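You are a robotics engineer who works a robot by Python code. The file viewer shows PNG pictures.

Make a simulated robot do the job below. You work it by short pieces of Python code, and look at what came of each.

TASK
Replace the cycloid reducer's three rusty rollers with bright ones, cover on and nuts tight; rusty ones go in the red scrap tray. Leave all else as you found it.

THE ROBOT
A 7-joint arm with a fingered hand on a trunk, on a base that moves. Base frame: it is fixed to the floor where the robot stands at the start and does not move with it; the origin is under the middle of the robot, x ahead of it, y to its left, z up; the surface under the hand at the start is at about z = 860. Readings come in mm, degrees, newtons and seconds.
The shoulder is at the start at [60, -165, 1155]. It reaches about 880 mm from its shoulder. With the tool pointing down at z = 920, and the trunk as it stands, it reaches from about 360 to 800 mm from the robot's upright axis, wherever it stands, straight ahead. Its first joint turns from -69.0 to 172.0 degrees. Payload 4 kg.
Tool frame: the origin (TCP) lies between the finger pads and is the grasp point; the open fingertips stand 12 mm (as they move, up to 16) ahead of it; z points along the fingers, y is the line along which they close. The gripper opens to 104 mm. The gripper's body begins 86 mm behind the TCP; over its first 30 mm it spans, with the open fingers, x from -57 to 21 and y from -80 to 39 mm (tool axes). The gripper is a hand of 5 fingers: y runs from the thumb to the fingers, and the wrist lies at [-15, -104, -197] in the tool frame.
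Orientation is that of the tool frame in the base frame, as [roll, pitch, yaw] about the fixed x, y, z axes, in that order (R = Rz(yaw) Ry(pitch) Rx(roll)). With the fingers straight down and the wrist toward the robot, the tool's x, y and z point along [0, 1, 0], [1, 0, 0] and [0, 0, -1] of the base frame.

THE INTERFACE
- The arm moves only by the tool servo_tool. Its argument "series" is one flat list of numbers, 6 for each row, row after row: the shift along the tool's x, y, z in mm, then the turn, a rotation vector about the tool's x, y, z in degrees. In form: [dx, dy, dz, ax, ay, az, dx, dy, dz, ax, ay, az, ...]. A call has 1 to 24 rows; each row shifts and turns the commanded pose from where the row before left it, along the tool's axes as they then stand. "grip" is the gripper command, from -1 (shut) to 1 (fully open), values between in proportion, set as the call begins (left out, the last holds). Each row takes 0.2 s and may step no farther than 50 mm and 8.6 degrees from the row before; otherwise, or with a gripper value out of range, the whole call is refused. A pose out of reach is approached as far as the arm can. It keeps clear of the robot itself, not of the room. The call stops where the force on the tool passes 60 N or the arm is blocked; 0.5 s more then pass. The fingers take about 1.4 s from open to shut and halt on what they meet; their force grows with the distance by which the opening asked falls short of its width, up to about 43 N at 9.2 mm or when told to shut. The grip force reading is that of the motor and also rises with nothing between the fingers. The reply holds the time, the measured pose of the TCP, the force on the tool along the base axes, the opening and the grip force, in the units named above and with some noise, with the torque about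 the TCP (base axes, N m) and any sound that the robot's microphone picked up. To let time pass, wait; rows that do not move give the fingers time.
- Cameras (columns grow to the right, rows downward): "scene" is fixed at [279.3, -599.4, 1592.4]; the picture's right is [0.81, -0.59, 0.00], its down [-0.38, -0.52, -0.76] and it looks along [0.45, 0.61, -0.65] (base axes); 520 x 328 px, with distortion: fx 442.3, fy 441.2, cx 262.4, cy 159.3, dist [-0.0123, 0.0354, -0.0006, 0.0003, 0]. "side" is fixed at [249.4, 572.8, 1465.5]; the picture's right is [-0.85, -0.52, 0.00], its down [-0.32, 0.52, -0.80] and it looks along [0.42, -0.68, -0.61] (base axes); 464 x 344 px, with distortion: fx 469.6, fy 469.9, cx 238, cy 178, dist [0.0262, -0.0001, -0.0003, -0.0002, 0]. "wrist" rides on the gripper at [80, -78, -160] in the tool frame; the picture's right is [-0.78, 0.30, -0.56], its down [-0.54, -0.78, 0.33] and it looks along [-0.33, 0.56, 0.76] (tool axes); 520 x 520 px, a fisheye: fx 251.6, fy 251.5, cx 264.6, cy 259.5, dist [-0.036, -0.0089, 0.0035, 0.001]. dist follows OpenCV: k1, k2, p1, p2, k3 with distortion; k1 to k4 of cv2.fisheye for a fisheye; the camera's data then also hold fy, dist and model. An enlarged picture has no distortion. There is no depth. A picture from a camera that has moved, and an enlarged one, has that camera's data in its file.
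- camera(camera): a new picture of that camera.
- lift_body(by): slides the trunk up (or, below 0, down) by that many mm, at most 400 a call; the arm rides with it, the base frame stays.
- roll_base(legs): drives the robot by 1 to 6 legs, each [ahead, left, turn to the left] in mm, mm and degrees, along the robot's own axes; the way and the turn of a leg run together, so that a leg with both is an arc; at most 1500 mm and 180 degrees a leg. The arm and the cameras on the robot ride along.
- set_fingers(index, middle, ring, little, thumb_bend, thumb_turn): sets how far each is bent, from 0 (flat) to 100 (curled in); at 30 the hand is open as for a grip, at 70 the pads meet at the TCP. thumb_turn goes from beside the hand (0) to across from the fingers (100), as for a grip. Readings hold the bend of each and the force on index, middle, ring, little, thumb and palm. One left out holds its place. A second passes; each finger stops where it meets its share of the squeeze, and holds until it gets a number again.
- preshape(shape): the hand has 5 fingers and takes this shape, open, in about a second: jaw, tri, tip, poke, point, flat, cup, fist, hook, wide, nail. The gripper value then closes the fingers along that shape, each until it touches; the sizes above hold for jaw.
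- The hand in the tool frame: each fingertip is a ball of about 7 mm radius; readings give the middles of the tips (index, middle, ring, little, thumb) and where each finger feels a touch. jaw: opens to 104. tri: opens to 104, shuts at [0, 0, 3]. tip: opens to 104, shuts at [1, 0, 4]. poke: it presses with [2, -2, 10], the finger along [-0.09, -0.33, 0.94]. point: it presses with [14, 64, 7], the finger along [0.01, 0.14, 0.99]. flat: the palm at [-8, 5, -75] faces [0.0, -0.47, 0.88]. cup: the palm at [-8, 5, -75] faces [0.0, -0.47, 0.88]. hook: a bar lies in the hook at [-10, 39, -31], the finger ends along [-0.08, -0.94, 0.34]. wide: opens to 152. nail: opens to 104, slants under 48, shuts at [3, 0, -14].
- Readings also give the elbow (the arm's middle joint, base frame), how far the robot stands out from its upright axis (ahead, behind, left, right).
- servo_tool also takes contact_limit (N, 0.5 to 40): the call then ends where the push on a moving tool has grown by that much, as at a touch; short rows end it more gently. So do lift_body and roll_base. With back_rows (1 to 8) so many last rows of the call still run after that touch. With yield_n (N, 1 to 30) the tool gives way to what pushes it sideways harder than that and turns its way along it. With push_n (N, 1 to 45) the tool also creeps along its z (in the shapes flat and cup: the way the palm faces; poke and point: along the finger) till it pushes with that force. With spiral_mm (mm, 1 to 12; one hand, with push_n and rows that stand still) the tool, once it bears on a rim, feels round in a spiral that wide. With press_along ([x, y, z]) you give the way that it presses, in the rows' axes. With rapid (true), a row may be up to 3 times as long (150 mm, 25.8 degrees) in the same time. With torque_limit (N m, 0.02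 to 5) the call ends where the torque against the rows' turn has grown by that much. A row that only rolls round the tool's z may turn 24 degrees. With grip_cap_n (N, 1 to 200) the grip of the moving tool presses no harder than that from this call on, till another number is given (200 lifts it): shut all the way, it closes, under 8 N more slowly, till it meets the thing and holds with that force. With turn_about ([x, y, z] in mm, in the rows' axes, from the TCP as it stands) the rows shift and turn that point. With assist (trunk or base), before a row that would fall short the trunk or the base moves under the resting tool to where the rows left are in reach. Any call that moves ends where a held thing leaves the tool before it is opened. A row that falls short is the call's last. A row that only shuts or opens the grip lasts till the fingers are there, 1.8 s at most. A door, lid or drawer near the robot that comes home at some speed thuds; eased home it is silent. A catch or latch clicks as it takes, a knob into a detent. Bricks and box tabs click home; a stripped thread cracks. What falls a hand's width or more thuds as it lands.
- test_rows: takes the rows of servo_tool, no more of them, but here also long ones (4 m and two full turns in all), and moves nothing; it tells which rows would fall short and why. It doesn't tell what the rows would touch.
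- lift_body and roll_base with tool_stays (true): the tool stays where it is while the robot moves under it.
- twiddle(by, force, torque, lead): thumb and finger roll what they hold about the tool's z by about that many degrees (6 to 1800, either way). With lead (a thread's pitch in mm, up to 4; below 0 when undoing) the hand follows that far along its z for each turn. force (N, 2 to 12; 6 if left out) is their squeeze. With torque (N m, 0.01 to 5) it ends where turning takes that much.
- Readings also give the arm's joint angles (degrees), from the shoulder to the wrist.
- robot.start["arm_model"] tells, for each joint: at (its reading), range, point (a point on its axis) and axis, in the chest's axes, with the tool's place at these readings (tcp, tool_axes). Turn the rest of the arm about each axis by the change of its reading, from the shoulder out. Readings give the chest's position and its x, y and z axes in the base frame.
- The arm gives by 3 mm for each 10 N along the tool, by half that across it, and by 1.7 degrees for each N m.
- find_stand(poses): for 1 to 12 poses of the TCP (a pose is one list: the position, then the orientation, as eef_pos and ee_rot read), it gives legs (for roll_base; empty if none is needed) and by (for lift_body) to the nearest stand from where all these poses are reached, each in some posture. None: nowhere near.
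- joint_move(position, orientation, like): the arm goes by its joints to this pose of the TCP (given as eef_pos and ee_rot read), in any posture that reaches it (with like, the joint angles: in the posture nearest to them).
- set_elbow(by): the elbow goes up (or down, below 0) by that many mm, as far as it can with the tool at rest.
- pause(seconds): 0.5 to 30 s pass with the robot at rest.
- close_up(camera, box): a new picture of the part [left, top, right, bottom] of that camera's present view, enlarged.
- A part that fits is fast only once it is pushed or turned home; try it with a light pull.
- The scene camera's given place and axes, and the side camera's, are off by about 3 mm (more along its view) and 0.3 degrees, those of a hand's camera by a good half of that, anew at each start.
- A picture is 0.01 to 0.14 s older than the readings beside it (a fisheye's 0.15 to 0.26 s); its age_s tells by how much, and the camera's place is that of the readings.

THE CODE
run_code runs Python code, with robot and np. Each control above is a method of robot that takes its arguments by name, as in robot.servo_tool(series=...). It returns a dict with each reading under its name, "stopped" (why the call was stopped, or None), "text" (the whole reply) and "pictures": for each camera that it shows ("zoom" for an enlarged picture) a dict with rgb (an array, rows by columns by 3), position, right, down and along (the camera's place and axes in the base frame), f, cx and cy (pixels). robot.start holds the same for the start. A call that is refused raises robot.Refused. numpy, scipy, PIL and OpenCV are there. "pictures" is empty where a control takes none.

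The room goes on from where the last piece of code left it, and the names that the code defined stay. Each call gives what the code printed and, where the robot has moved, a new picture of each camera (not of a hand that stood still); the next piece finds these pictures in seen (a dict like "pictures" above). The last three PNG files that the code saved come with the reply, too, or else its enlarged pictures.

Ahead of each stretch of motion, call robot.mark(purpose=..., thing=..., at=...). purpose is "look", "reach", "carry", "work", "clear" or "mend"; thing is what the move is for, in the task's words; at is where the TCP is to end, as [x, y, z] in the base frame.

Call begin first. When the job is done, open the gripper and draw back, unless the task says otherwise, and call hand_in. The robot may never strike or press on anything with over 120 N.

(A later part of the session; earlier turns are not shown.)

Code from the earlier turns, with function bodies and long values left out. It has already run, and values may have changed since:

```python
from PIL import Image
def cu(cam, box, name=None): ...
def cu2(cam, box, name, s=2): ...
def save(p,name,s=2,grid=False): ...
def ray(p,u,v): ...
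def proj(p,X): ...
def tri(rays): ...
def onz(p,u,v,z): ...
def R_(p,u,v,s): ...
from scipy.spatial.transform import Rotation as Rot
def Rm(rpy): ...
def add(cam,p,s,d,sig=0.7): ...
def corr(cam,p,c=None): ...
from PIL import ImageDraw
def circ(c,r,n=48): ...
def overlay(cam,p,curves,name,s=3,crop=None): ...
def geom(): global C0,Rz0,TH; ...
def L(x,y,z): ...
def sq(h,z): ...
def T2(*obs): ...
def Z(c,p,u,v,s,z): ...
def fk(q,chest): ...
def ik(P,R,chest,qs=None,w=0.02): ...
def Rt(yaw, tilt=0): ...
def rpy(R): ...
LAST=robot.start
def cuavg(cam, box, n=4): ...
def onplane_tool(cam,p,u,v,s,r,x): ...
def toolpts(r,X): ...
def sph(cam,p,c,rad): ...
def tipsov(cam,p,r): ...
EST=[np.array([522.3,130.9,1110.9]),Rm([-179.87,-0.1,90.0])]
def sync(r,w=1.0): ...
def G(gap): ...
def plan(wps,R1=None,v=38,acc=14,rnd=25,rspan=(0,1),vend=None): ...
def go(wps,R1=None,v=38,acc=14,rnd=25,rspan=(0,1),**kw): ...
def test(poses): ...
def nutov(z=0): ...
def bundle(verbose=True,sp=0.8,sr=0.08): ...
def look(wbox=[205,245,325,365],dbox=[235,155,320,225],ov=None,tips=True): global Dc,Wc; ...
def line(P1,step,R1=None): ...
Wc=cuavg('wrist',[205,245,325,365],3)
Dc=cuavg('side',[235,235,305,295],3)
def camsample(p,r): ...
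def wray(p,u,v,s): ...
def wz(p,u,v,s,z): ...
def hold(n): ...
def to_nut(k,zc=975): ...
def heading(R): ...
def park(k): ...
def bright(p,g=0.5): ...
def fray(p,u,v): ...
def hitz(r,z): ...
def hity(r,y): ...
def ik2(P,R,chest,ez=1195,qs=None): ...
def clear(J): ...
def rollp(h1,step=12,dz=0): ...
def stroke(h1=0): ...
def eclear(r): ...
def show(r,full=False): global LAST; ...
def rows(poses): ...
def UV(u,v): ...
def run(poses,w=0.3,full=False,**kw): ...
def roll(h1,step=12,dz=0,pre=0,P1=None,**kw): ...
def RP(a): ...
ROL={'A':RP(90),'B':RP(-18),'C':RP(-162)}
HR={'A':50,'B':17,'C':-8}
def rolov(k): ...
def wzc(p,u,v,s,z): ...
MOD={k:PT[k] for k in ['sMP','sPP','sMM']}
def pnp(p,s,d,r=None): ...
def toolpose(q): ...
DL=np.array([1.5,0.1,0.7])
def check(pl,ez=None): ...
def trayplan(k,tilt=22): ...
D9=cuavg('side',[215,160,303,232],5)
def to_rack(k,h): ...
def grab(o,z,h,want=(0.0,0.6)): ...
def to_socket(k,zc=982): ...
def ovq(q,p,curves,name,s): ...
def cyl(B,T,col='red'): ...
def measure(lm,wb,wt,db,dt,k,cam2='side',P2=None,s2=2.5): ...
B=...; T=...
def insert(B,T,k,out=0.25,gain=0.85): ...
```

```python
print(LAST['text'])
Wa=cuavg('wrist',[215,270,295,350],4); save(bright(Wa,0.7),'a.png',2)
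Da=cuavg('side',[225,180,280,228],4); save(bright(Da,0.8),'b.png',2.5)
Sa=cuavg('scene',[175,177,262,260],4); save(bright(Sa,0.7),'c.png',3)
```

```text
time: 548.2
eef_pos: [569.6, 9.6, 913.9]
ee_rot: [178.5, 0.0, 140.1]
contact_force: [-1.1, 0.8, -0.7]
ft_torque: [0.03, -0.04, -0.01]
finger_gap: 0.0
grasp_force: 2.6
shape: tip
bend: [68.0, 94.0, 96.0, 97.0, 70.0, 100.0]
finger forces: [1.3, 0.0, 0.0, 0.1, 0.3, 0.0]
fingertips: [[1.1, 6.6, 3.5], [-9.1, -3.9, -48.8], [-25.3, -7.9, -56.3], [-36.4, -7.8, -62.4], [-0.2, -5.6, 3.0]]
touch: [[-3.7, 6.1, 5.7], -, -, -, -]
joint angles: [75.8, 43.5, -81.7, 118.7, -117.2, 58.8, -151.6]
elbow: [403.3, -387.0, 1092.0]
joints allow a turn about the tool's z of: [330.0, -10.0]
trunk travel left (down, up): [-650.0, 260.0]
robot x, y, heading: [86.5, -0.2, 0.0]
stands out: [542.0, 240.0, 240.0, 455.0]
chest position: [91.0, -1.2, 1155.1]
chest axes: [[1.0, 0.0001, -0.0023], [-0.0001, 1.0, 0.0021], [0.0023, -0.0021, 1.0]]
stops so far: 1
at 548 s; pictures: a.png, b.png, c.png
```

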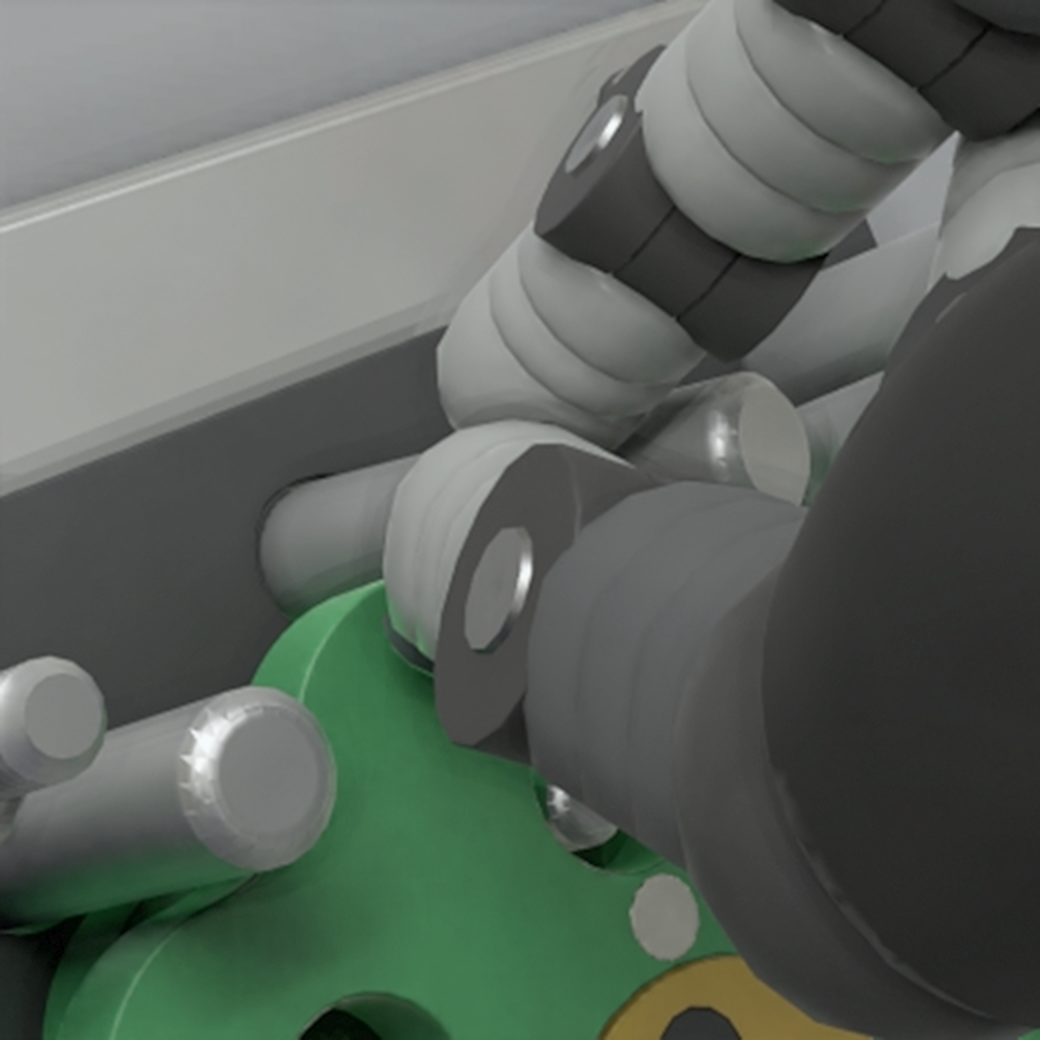

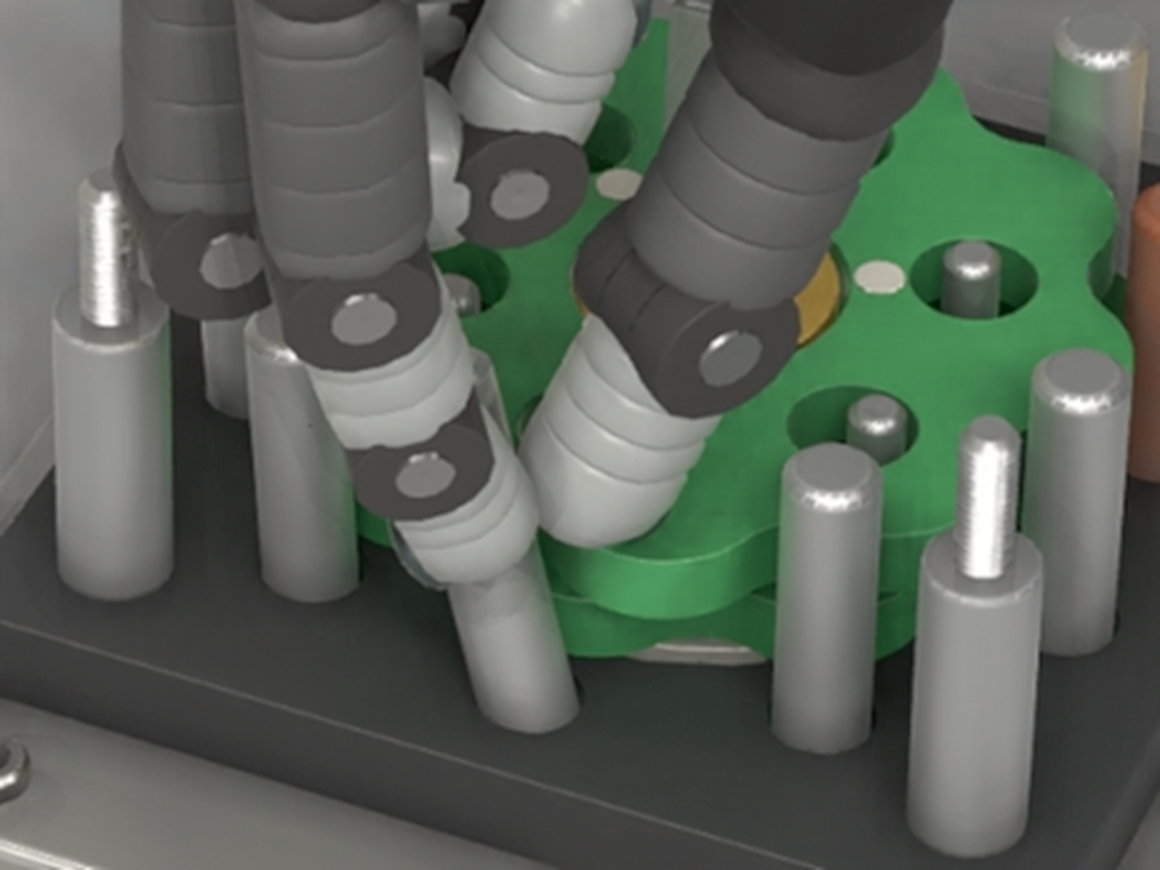

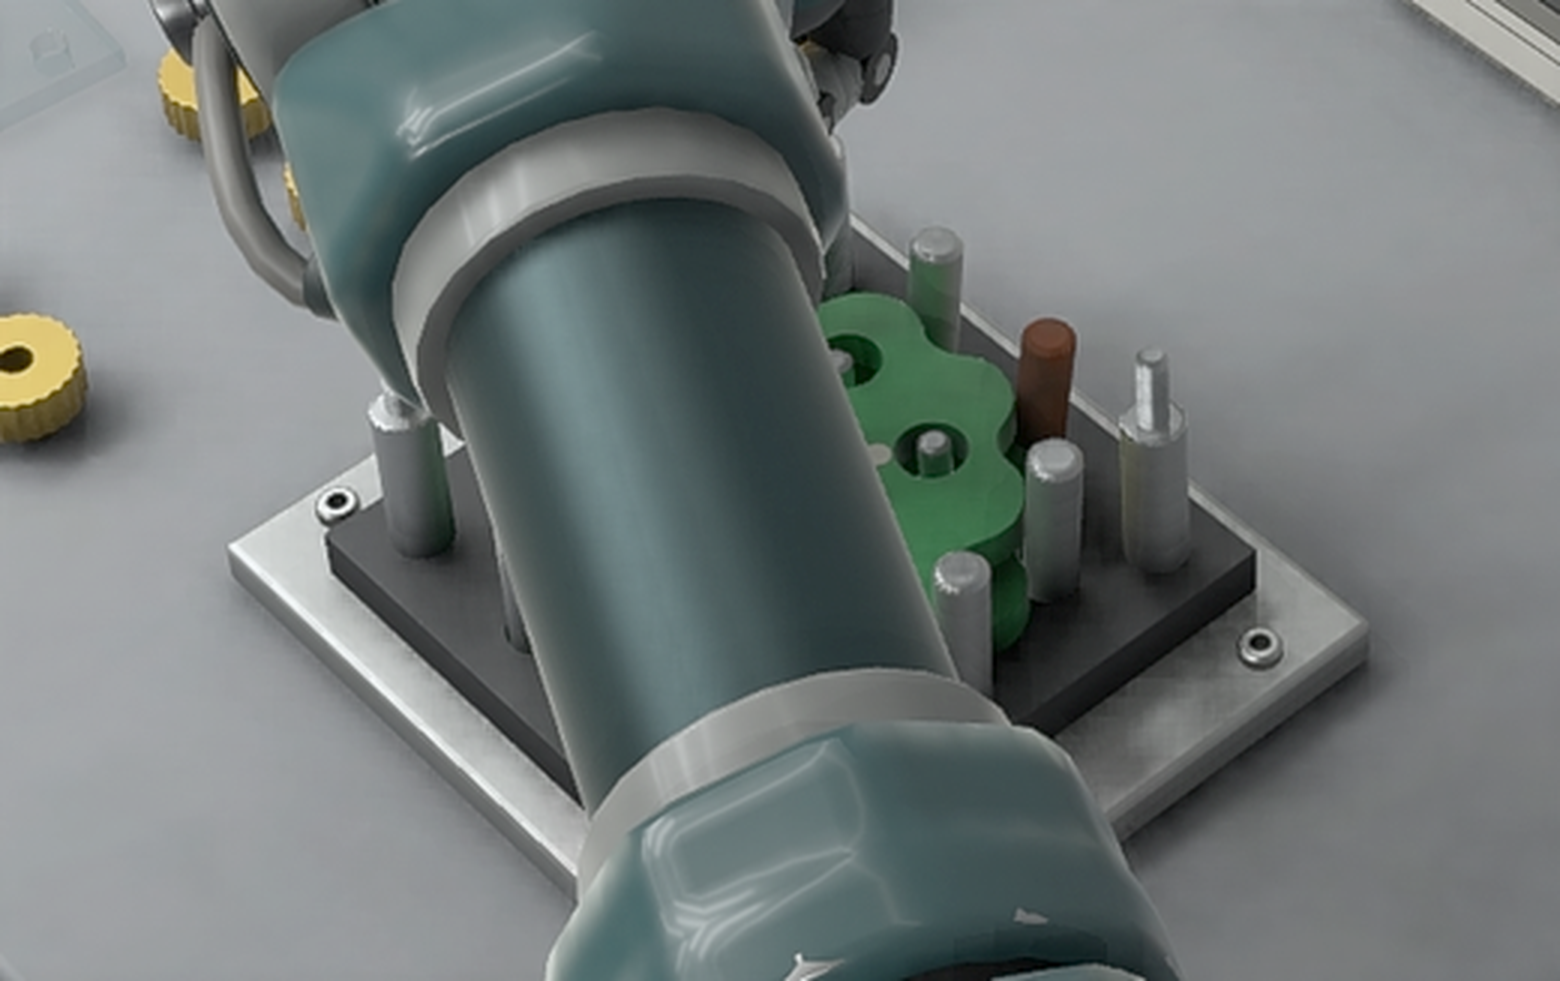

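```python
robot.mark(purpose='mend',thing='bright roller leaning in its socket',at=[569.6,9,916])
r=run([(EST[0]+[0,0,0.5*(i+1)],EST[1]) for i in range(3)],grip=G(22))
look(wbox=[185,255,305,375],dbox=[215,165,290,230],ov=rolov('A'),tips=False); camsample(Wc,LAST)
Sa=cuavg('scene',[175,177,262,260],4); save(bright(Sa,0.7),'c.png',2)
```

```text
t 549.7 pos [570.6, 8.7, 914.6] rot [178.5, 0.0, 140.1] F [0.7, 0.9, -0.5] T [0.0, 0.01, 0.02] gap 24.5 ff 0.0 0.0 clr 136 stop None []
    err [ 0.87 -0.09  0.15] [-0.23 -0.16  0.05]
at 550 s; pictures: scene, wrist, side, a.png, b.png, c.png
```

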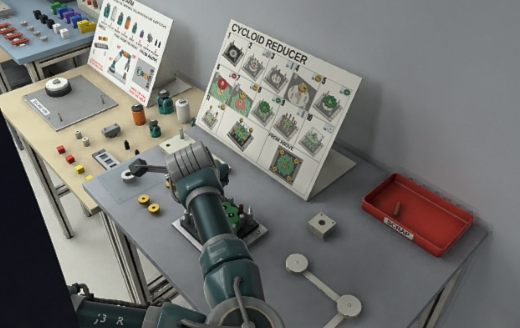

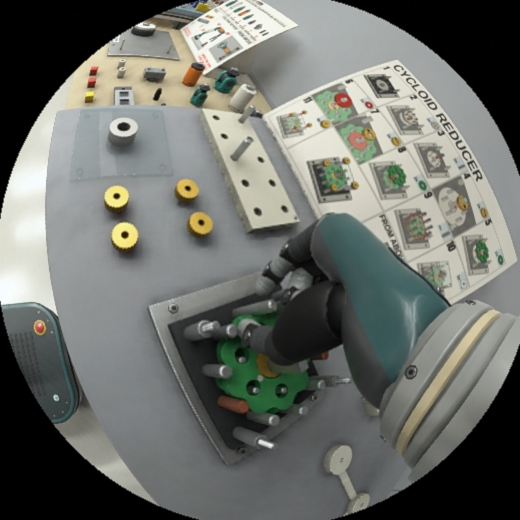

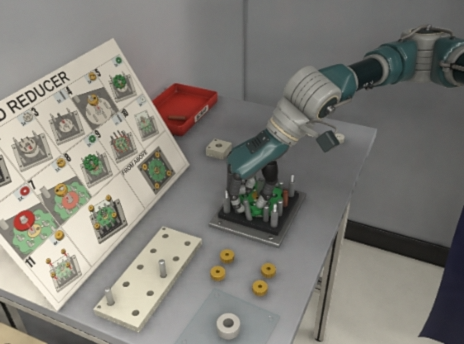

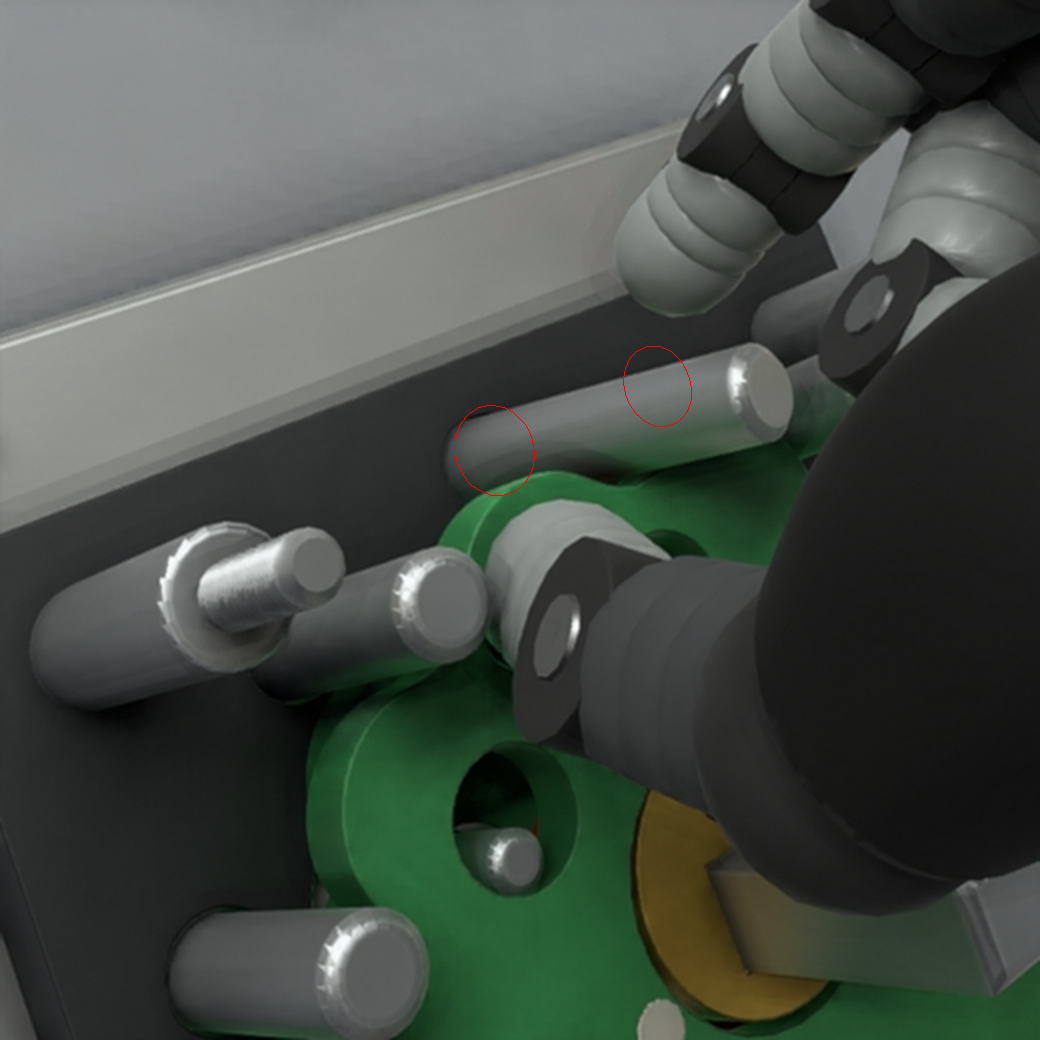

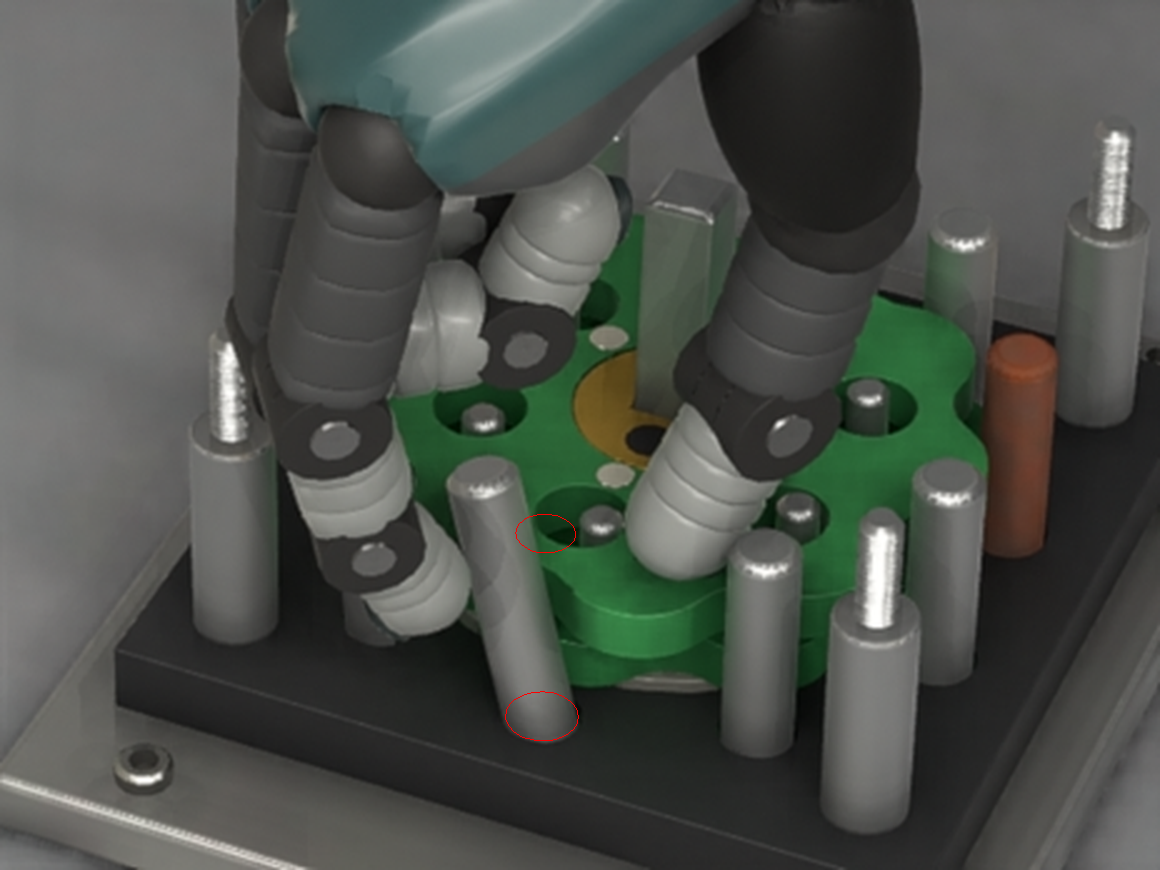

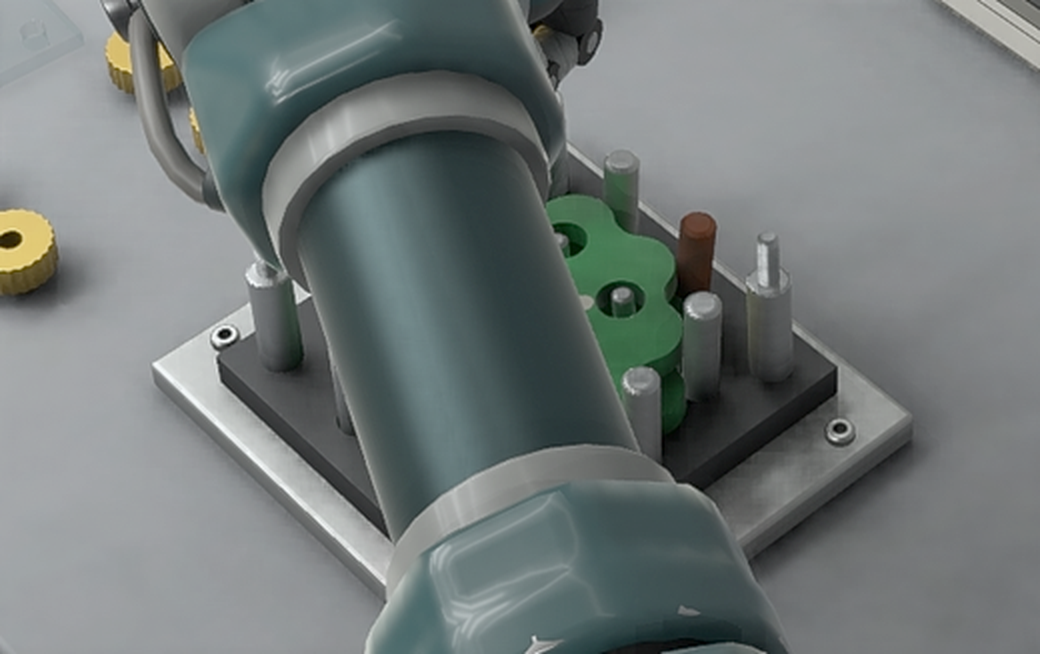

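```python
q=pnp(Wc,2,{'tMP':(316,563),'r126':(450,603),'r162':(382,973),'hA':(488,452)}); q2=corr('side',Dc)
T,e=tri([R_(q,765,391,2),R_(q2,482,474,2.5)]); print('top',T,e)
M,e=tri([R_(q,490,455,2),R_(q2,538,714,2.5)]); print('mouth',M,e,ROL['A'])
a=(T-M)/np.linalg.norm(T-M); B=T-44*a; print('axis',a,np.degrees(np.arccos(a[2])),np.degrees(np.arctan2(a[1],a[0])),'bottom',B)
Pm,Rq=toolpose(q); print(Pm,rpy(Rq),EST[0],'top in tool',Rq.T@(T-Pm))
def cyl(B,T,col='red'):
    a=(T-B)/np.linalg.norm(T-B); u=np.cross(a,[0,1,0]);u/=np.linalg.norm(u);v=np.cross(a,u);t=np.linspace(0,2*np.pi,49)[:,None]
    c=lambda P,r:(P+r*(u*np.cos(t)+v*np.sin(t)),col)
    return [c(B+a,5),c(B,4),c(T-a,5),c(T,4)]
ovq(q,Wc,cyl(B,T),'a.png',2); ovq(q2,Dc,cyl(B,T),'b.png',2.5)
print('shaft top',tri([R_(q,1018,928,2),R_(q2,693,190,2.5)]),MOD['shaft'])
```

```text
pnp [ 0.78 -1.29  2.27 -0.21 -0.04  0.13] res [ 2.6 -0.4 -0.6 -1.3 -1.1  0.4  0.   3.6]
top [580.66   5.92 917.13] [np.float64(0.1999581709856229), np.float64(0.19995817098576688)]
mouth [569.58   8.85 881.12] [np.float64(0.1490698793084166), np.float64(0.14906987930865484)] [569.28   8.48 913.7 ]
axis [ 0.29 -0.08  0.95] 17.65433581152507 -14.789271485100112 bottom [567.76   9.33 875.2 ]
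[570.37   8.05 911.88] [np.float64(178.68021343458034), np.float64(-0.06337473141678313), np.float64(139.85960870383082)] [569.99   8.77 914.49] top in tool [-9.23  5.13 -5.14]
shaft top (array([576.75, -44.44, 934.16]), [np.float64(0.24347247066571298), np.float64(0.24347247066592545)]) [575.45 -39.12 935.9 ]
at 550 s; pictures: a.png, b.png
```

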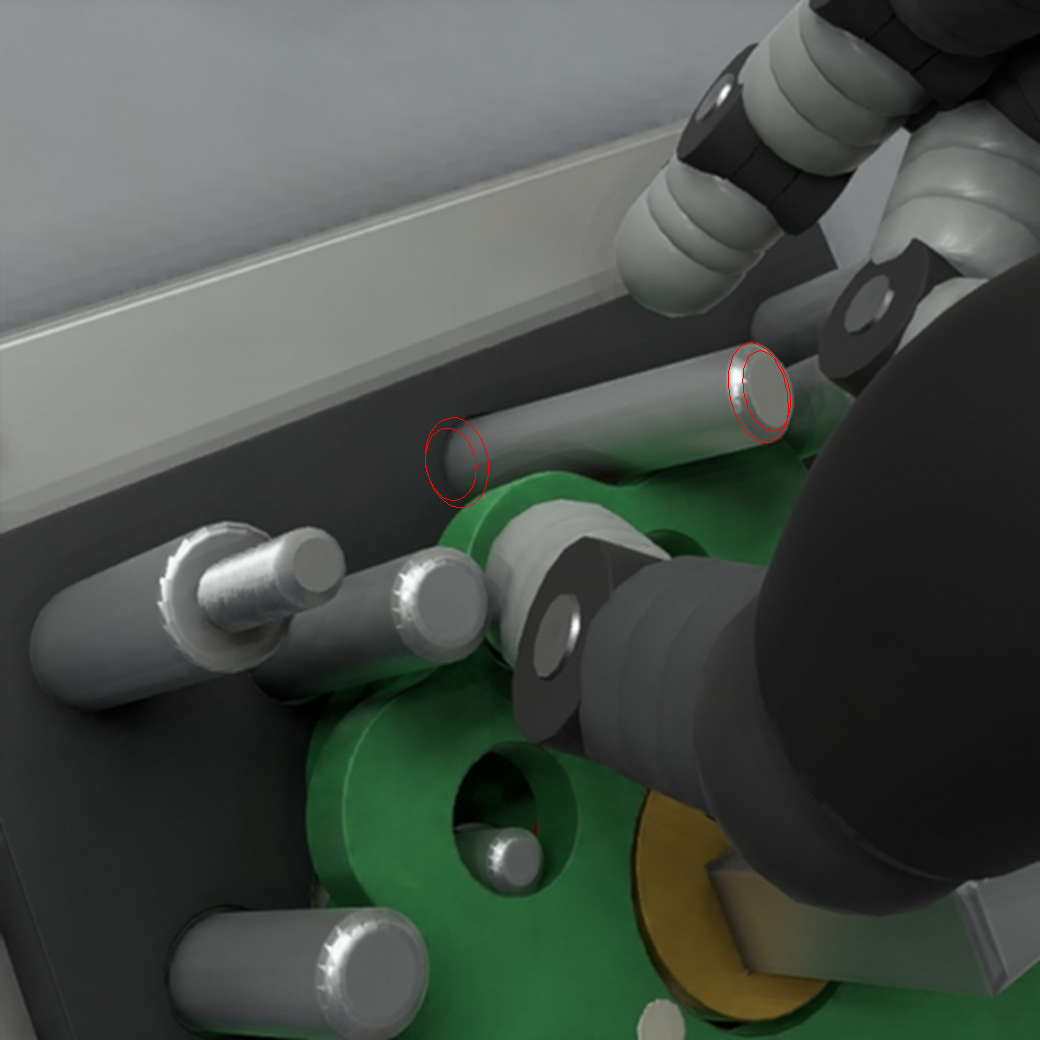

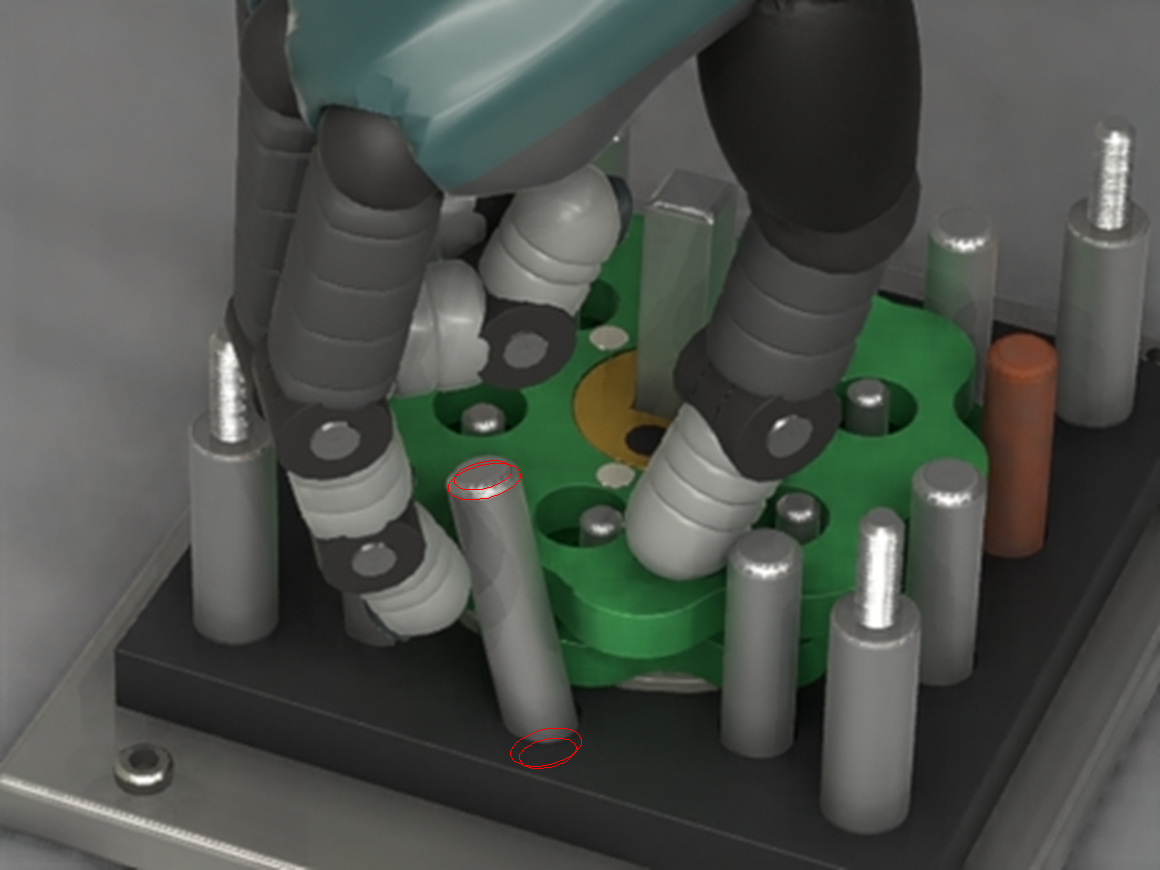

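```python
print(wzc(Wc,765,391,2,-4.0))
EST[0][2]=914.0
T1=EST[0]+EST[1]@[-9.0,4.8,-3.6]
r=run(line(T1,3,Rt(50)),contact_limit=2)
look(wbox=[205,245,325,365],dbox=[215,165,290,230],ov=rolov('A'),tips=False); camsample(Wc,LAST)
```

```text
[-9.67  5.59 -4.  ]
t 550.9 pos [579.3, 6.4, 917.0] rot [-180.0, 0.3, 140.1] F [0.0, -0.2, -0.6] T [0.01, 0.01, -0.02] gap 24.5 ff 0.0 0.0 clr 143 stop None []
    err [-0.62 -0.18 -0.7 ] [-0.19 -0.23  0.1 ]
at 551 s; pictures: scene, wrist, side, a.png, b.png
```

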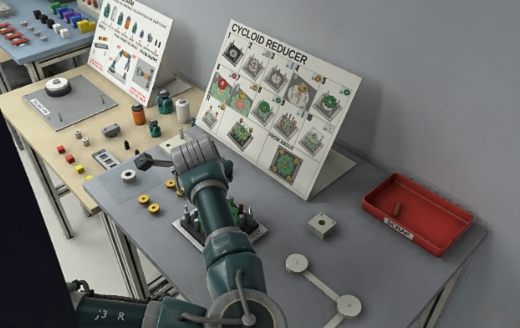

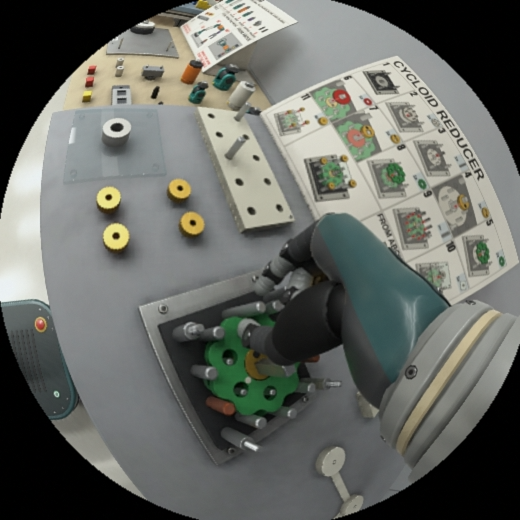

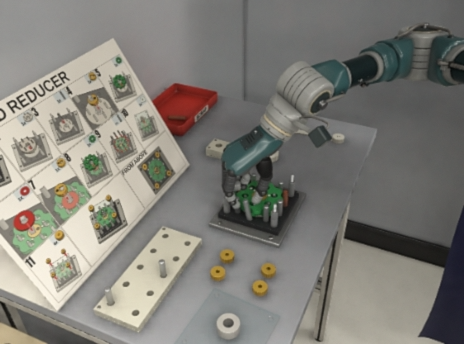

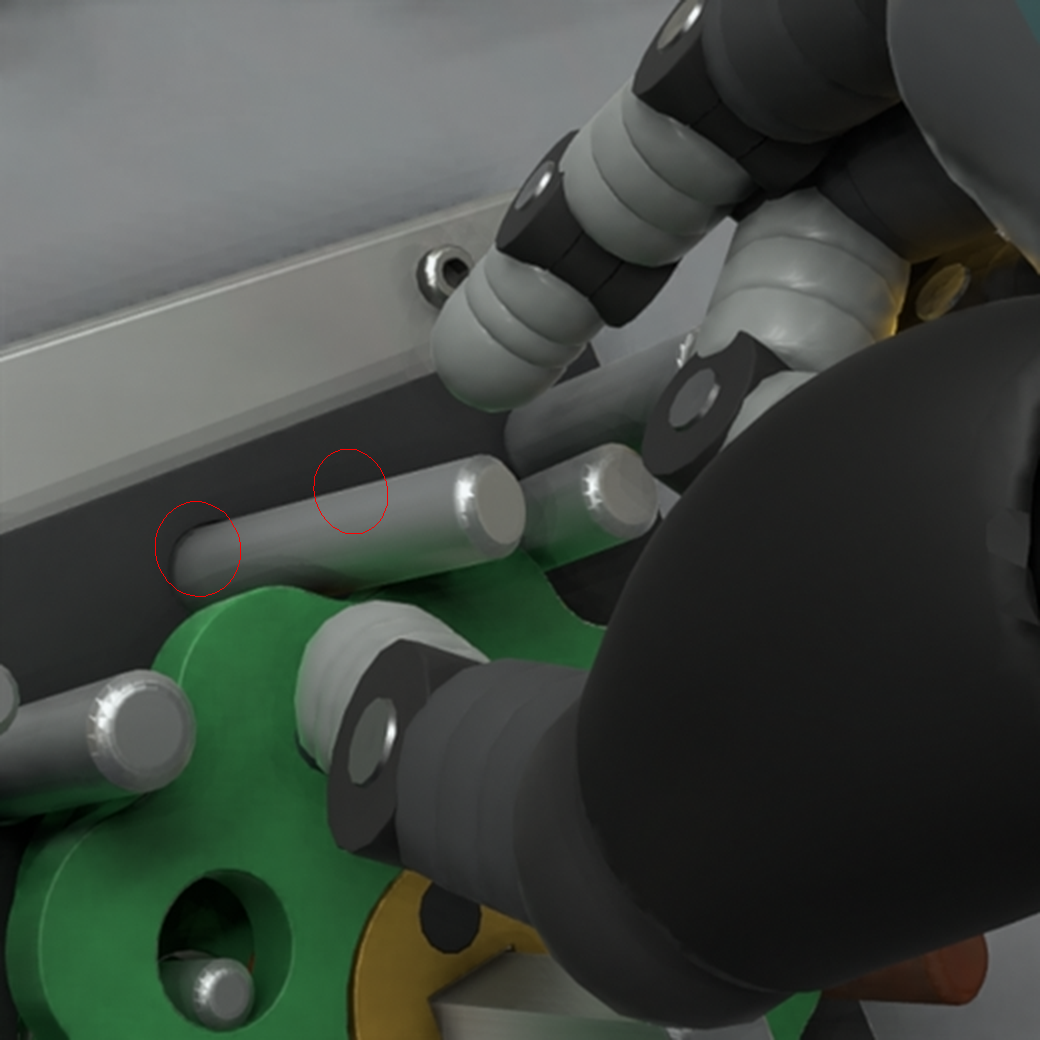

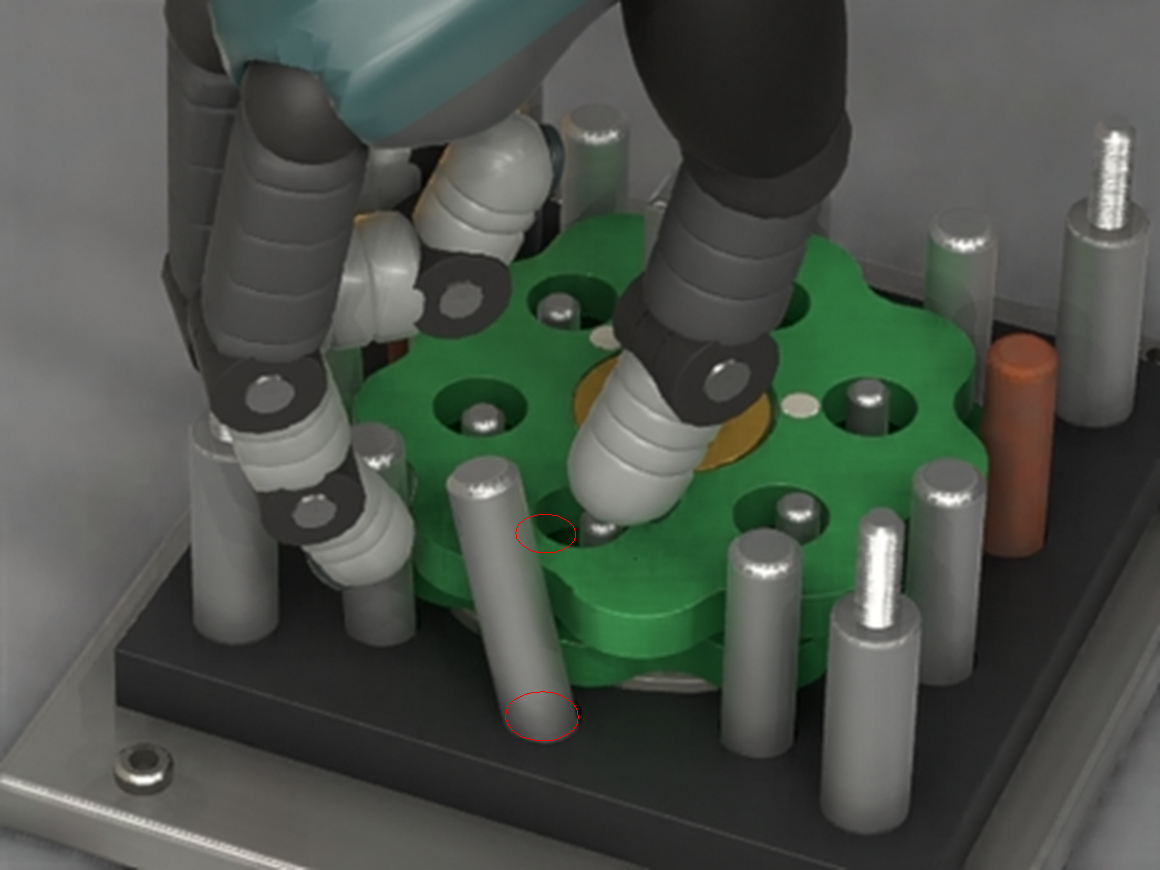

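```python
for z in (-1.5,-0.5,0.5): print('top',wzc(Wc,496,503,2,z))
for z in (3.5,4.5,5.5): print('idx',wzc(Wc,496,347,2,z),'th',wzc(Wc,378,682,2,z))
print(LAST['fingertips'])
q=pnp(Wc,2,{'r126':(148,731),'sPP':(453,274),'hA':(215,566)}); q2=corr('side',Dc)
Pm,Rq=toolpose(q)
for n,w,d in [('top',(496,503),(482,474)),('idx',(496,347),(362,533)),('th',(378,682),(628,466))]:
    X,e=tri([R_(q,*w,2),R_(q2,*d,2.5)]); print(n,X,np.array(e),Rq.T@(X-Pm))
print(Pm)
```

```text
top [-2.14  0.44 -1.5 ]
top [-2.65  0.92 -0.5 ]
top [-3.17  1.41  0.5 ]
idx [ 1.05 17.77  3.5 ] th [  0.83 -18.66   3.5 ]
idx [ 0.57 18.35  4.5 ] th [  0.35 -18.3    4.5 ]
idx [ 0.09 18.93  5.5 ] th [ -0.13 -17.95   5.5 ]
[[-0.6, 17.6, 4.2], [-9.3, -3.8, -46.8], [-25.6, -7.2, -54.8], [-35.9, -7.8, -62.5], [-0.2, -18.6, 2.7]]
pnp [-1.9  -2.61 -0.65 -0.03  0.06  0.03] res [-0.5 -0.9  0.5 -0.4  0.1  2.3]
top [580.58   6.54 918.01] [0.19 0.19] [-2.85  1.15  0.24]
idx [589.61  21.87 913.9 ] [0.59 0.59] [ 0.11 18.69  4.29]
th [564.54  -6.21 916.65] [0.54 0.54] [  1.23 -18.93   1.63]
[577.66   7.5  918.24]
at 551 s; pictures: none, as the robot has not moved
```

```python
r=run(line(EST[0]+EST[1]@[-2.0,0.3,0.3],2.5),w=0.0)
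r=run(hold(1),grip=-1,grip_cap_n=5,w=0.0); print(r['fingertips'][0],r['fingertips'][4],r.get('touch'))
Wg=cuavg('wrist',[205,245,325,365],3); save(Wg,'c.png',1.5)
# pinch point now at about (579.4,6.6,913.6) in the model; upright it is at (569.3,8.8,915.3)
P0=EST[0].copy(); d=np.array([569.3-579.4,8.8-6.6,0])
pl=[(P0+d*u+[0,0,1.6*(1-(1-u)**2)],EST[1]) for u in np.arange(1,7)/6]
if r['finger forces'][0]>2 and r['finger forces'][4]>2: r=run(pl,contact_limit=3,w=0.2); print(r['fingertips'][0],r['fingertips'][4],r.get('touch'))
look(wbox=[205,245,325,365],dbox=[215,165,290,230],ov=rolov('A'),tips=False); camsample(Wc,LAST)
```

```text
t 551.5 pos [581.1, 5.0, 916.5] rot [179.9, 0.3, 140.0] F [0.3, -1.3, 0.2] T [0.01, 0.0, -0.05] gap 24.5 ff 0.1 0.0 clr 142 stop None []
    err [-0.36 -0.47 -0.69] [-0.06 -0.23 -0.03]
t 553.2 pos [581.1, 5.1, 916.5] rot [179.9, 0.3, 140.0] F [0.4, 0.4, 0.3] T [0.02, 0.0, -0.02] gap 0.1 ff 0.0 0.2 clr 142 stop None []
    err [-0.36 -0.37 -0.69] [-0.06 -0.23 -0.03]
[1.6, 2.5, 3.4] [0.2, -6.0, 2.7] None
at 553 s; pictures: scene, wrist, side, c.png, a.png, b.png
```

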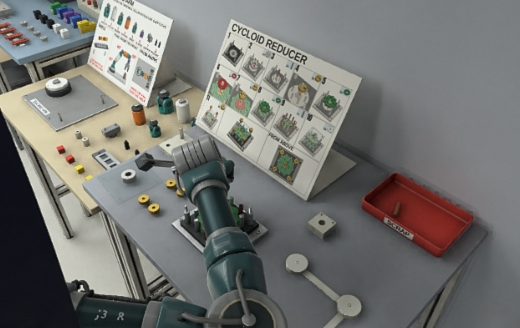

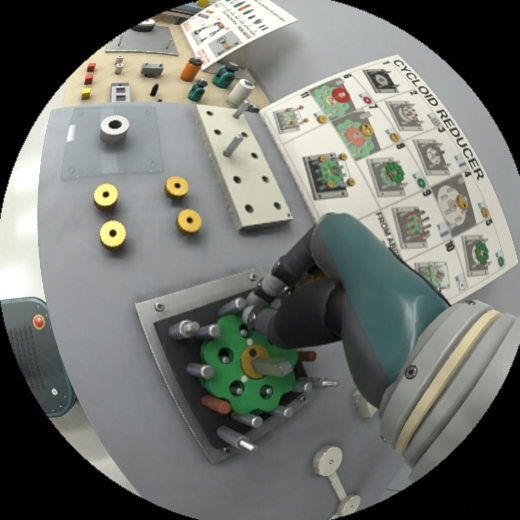

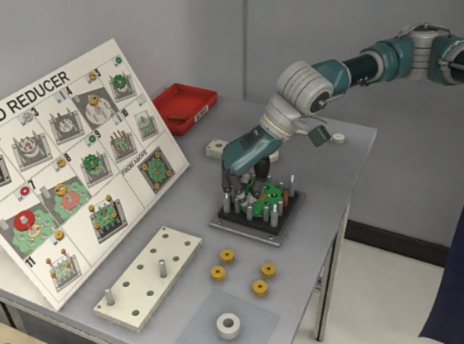

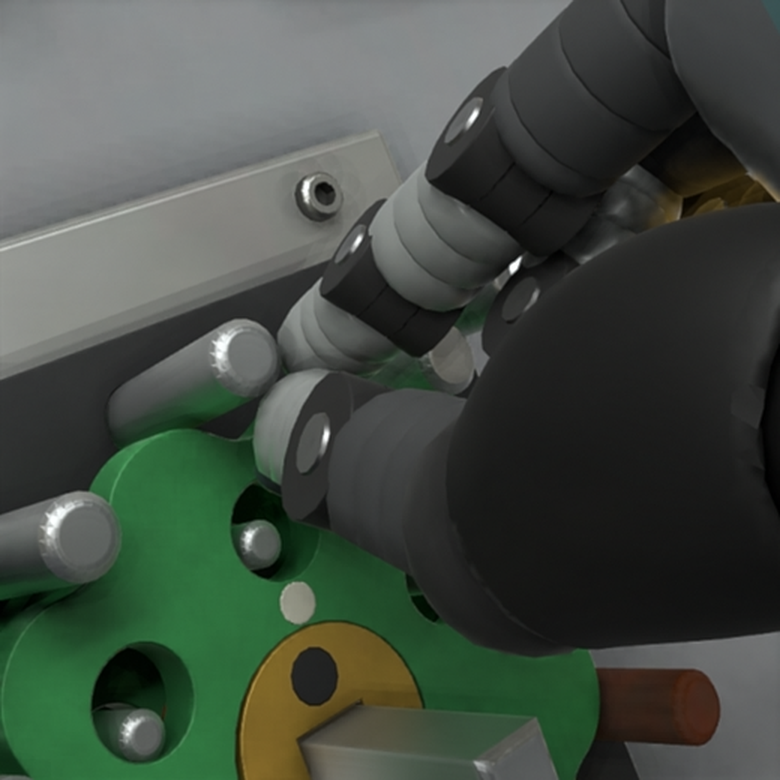

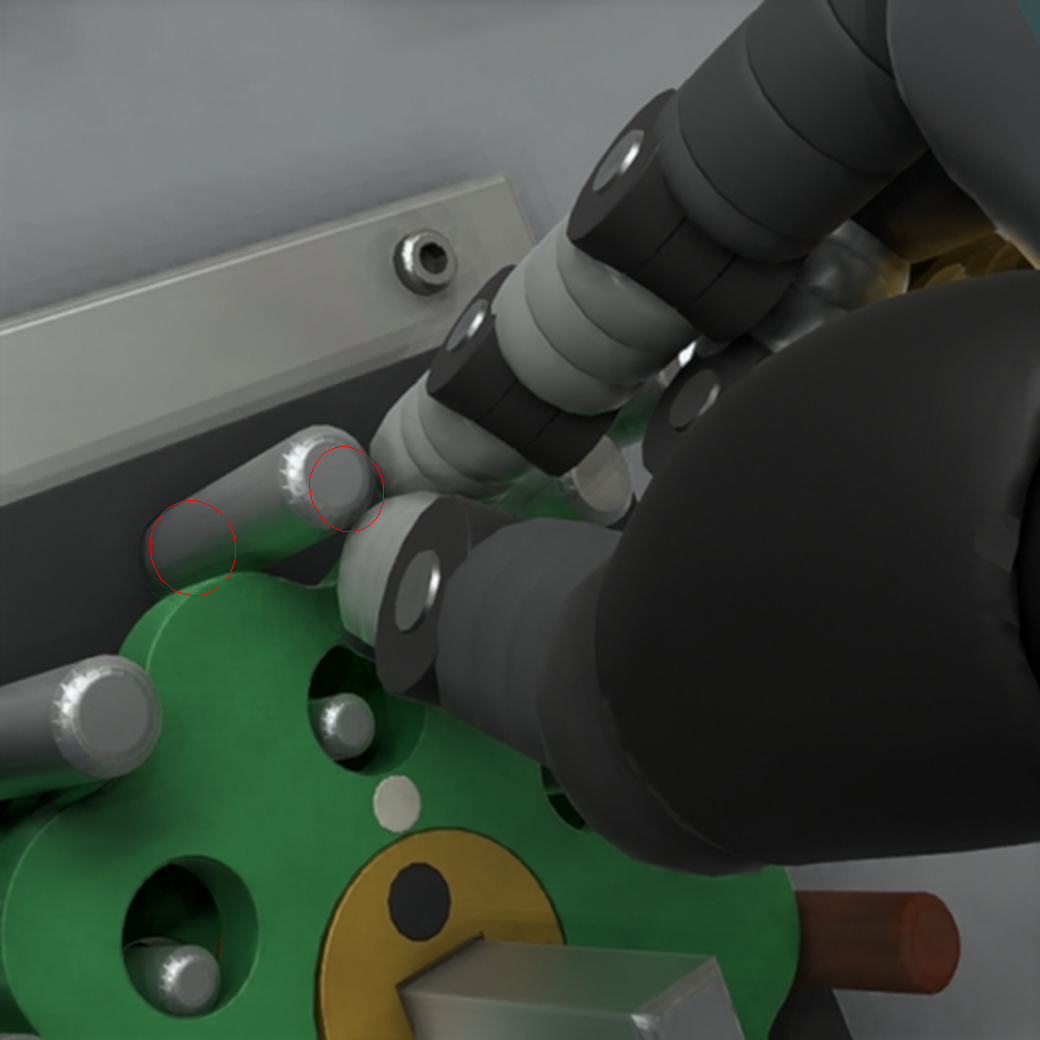

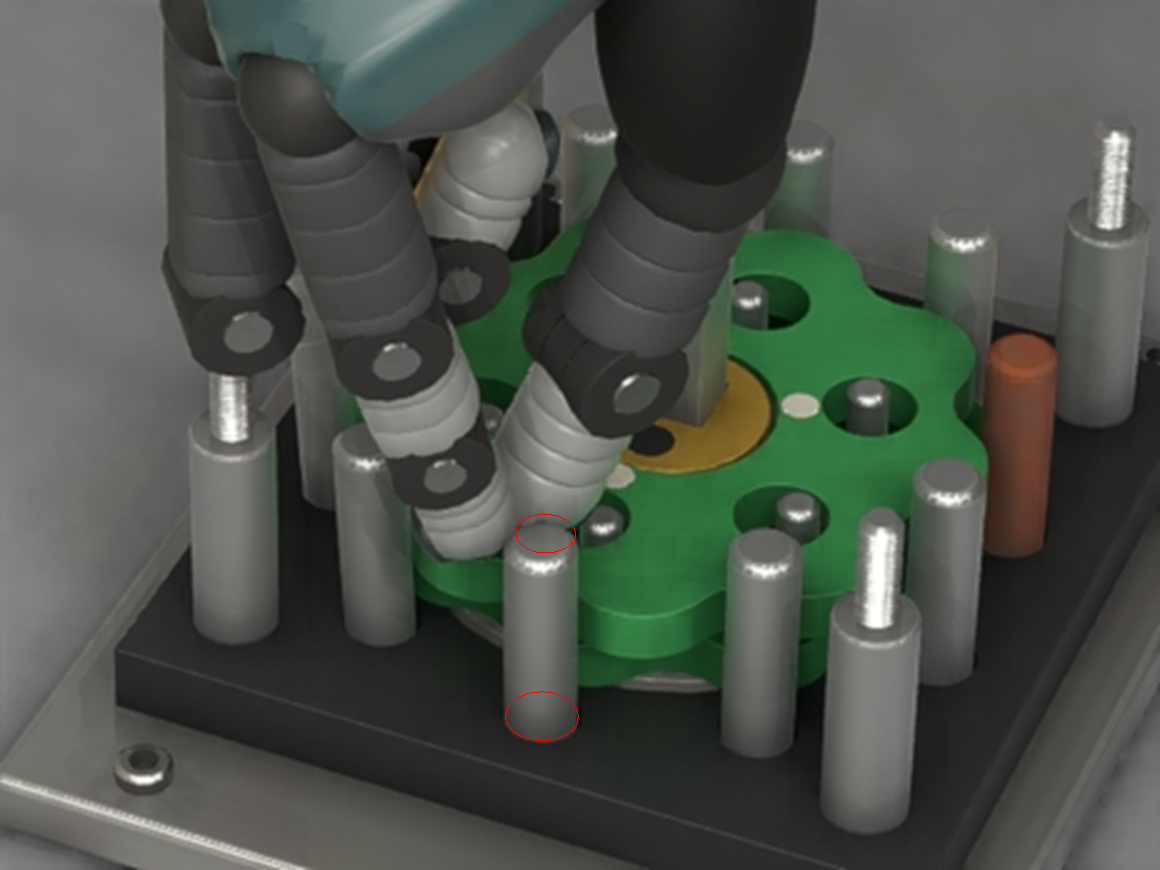

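```python
Wd=cuavg('wrist',[165,280,345,460],4); save(bright(Wd,0.75),'a.png',2.5)
save(bright(D9,0.8),'b.png',2.5)
Dd=cuavg('side',[215,160,303,232],4); save(bright(Dd,0.8),'c.png',2.5)
```

```text
at 553 s; pictures: a.png, b.png, c.png
```

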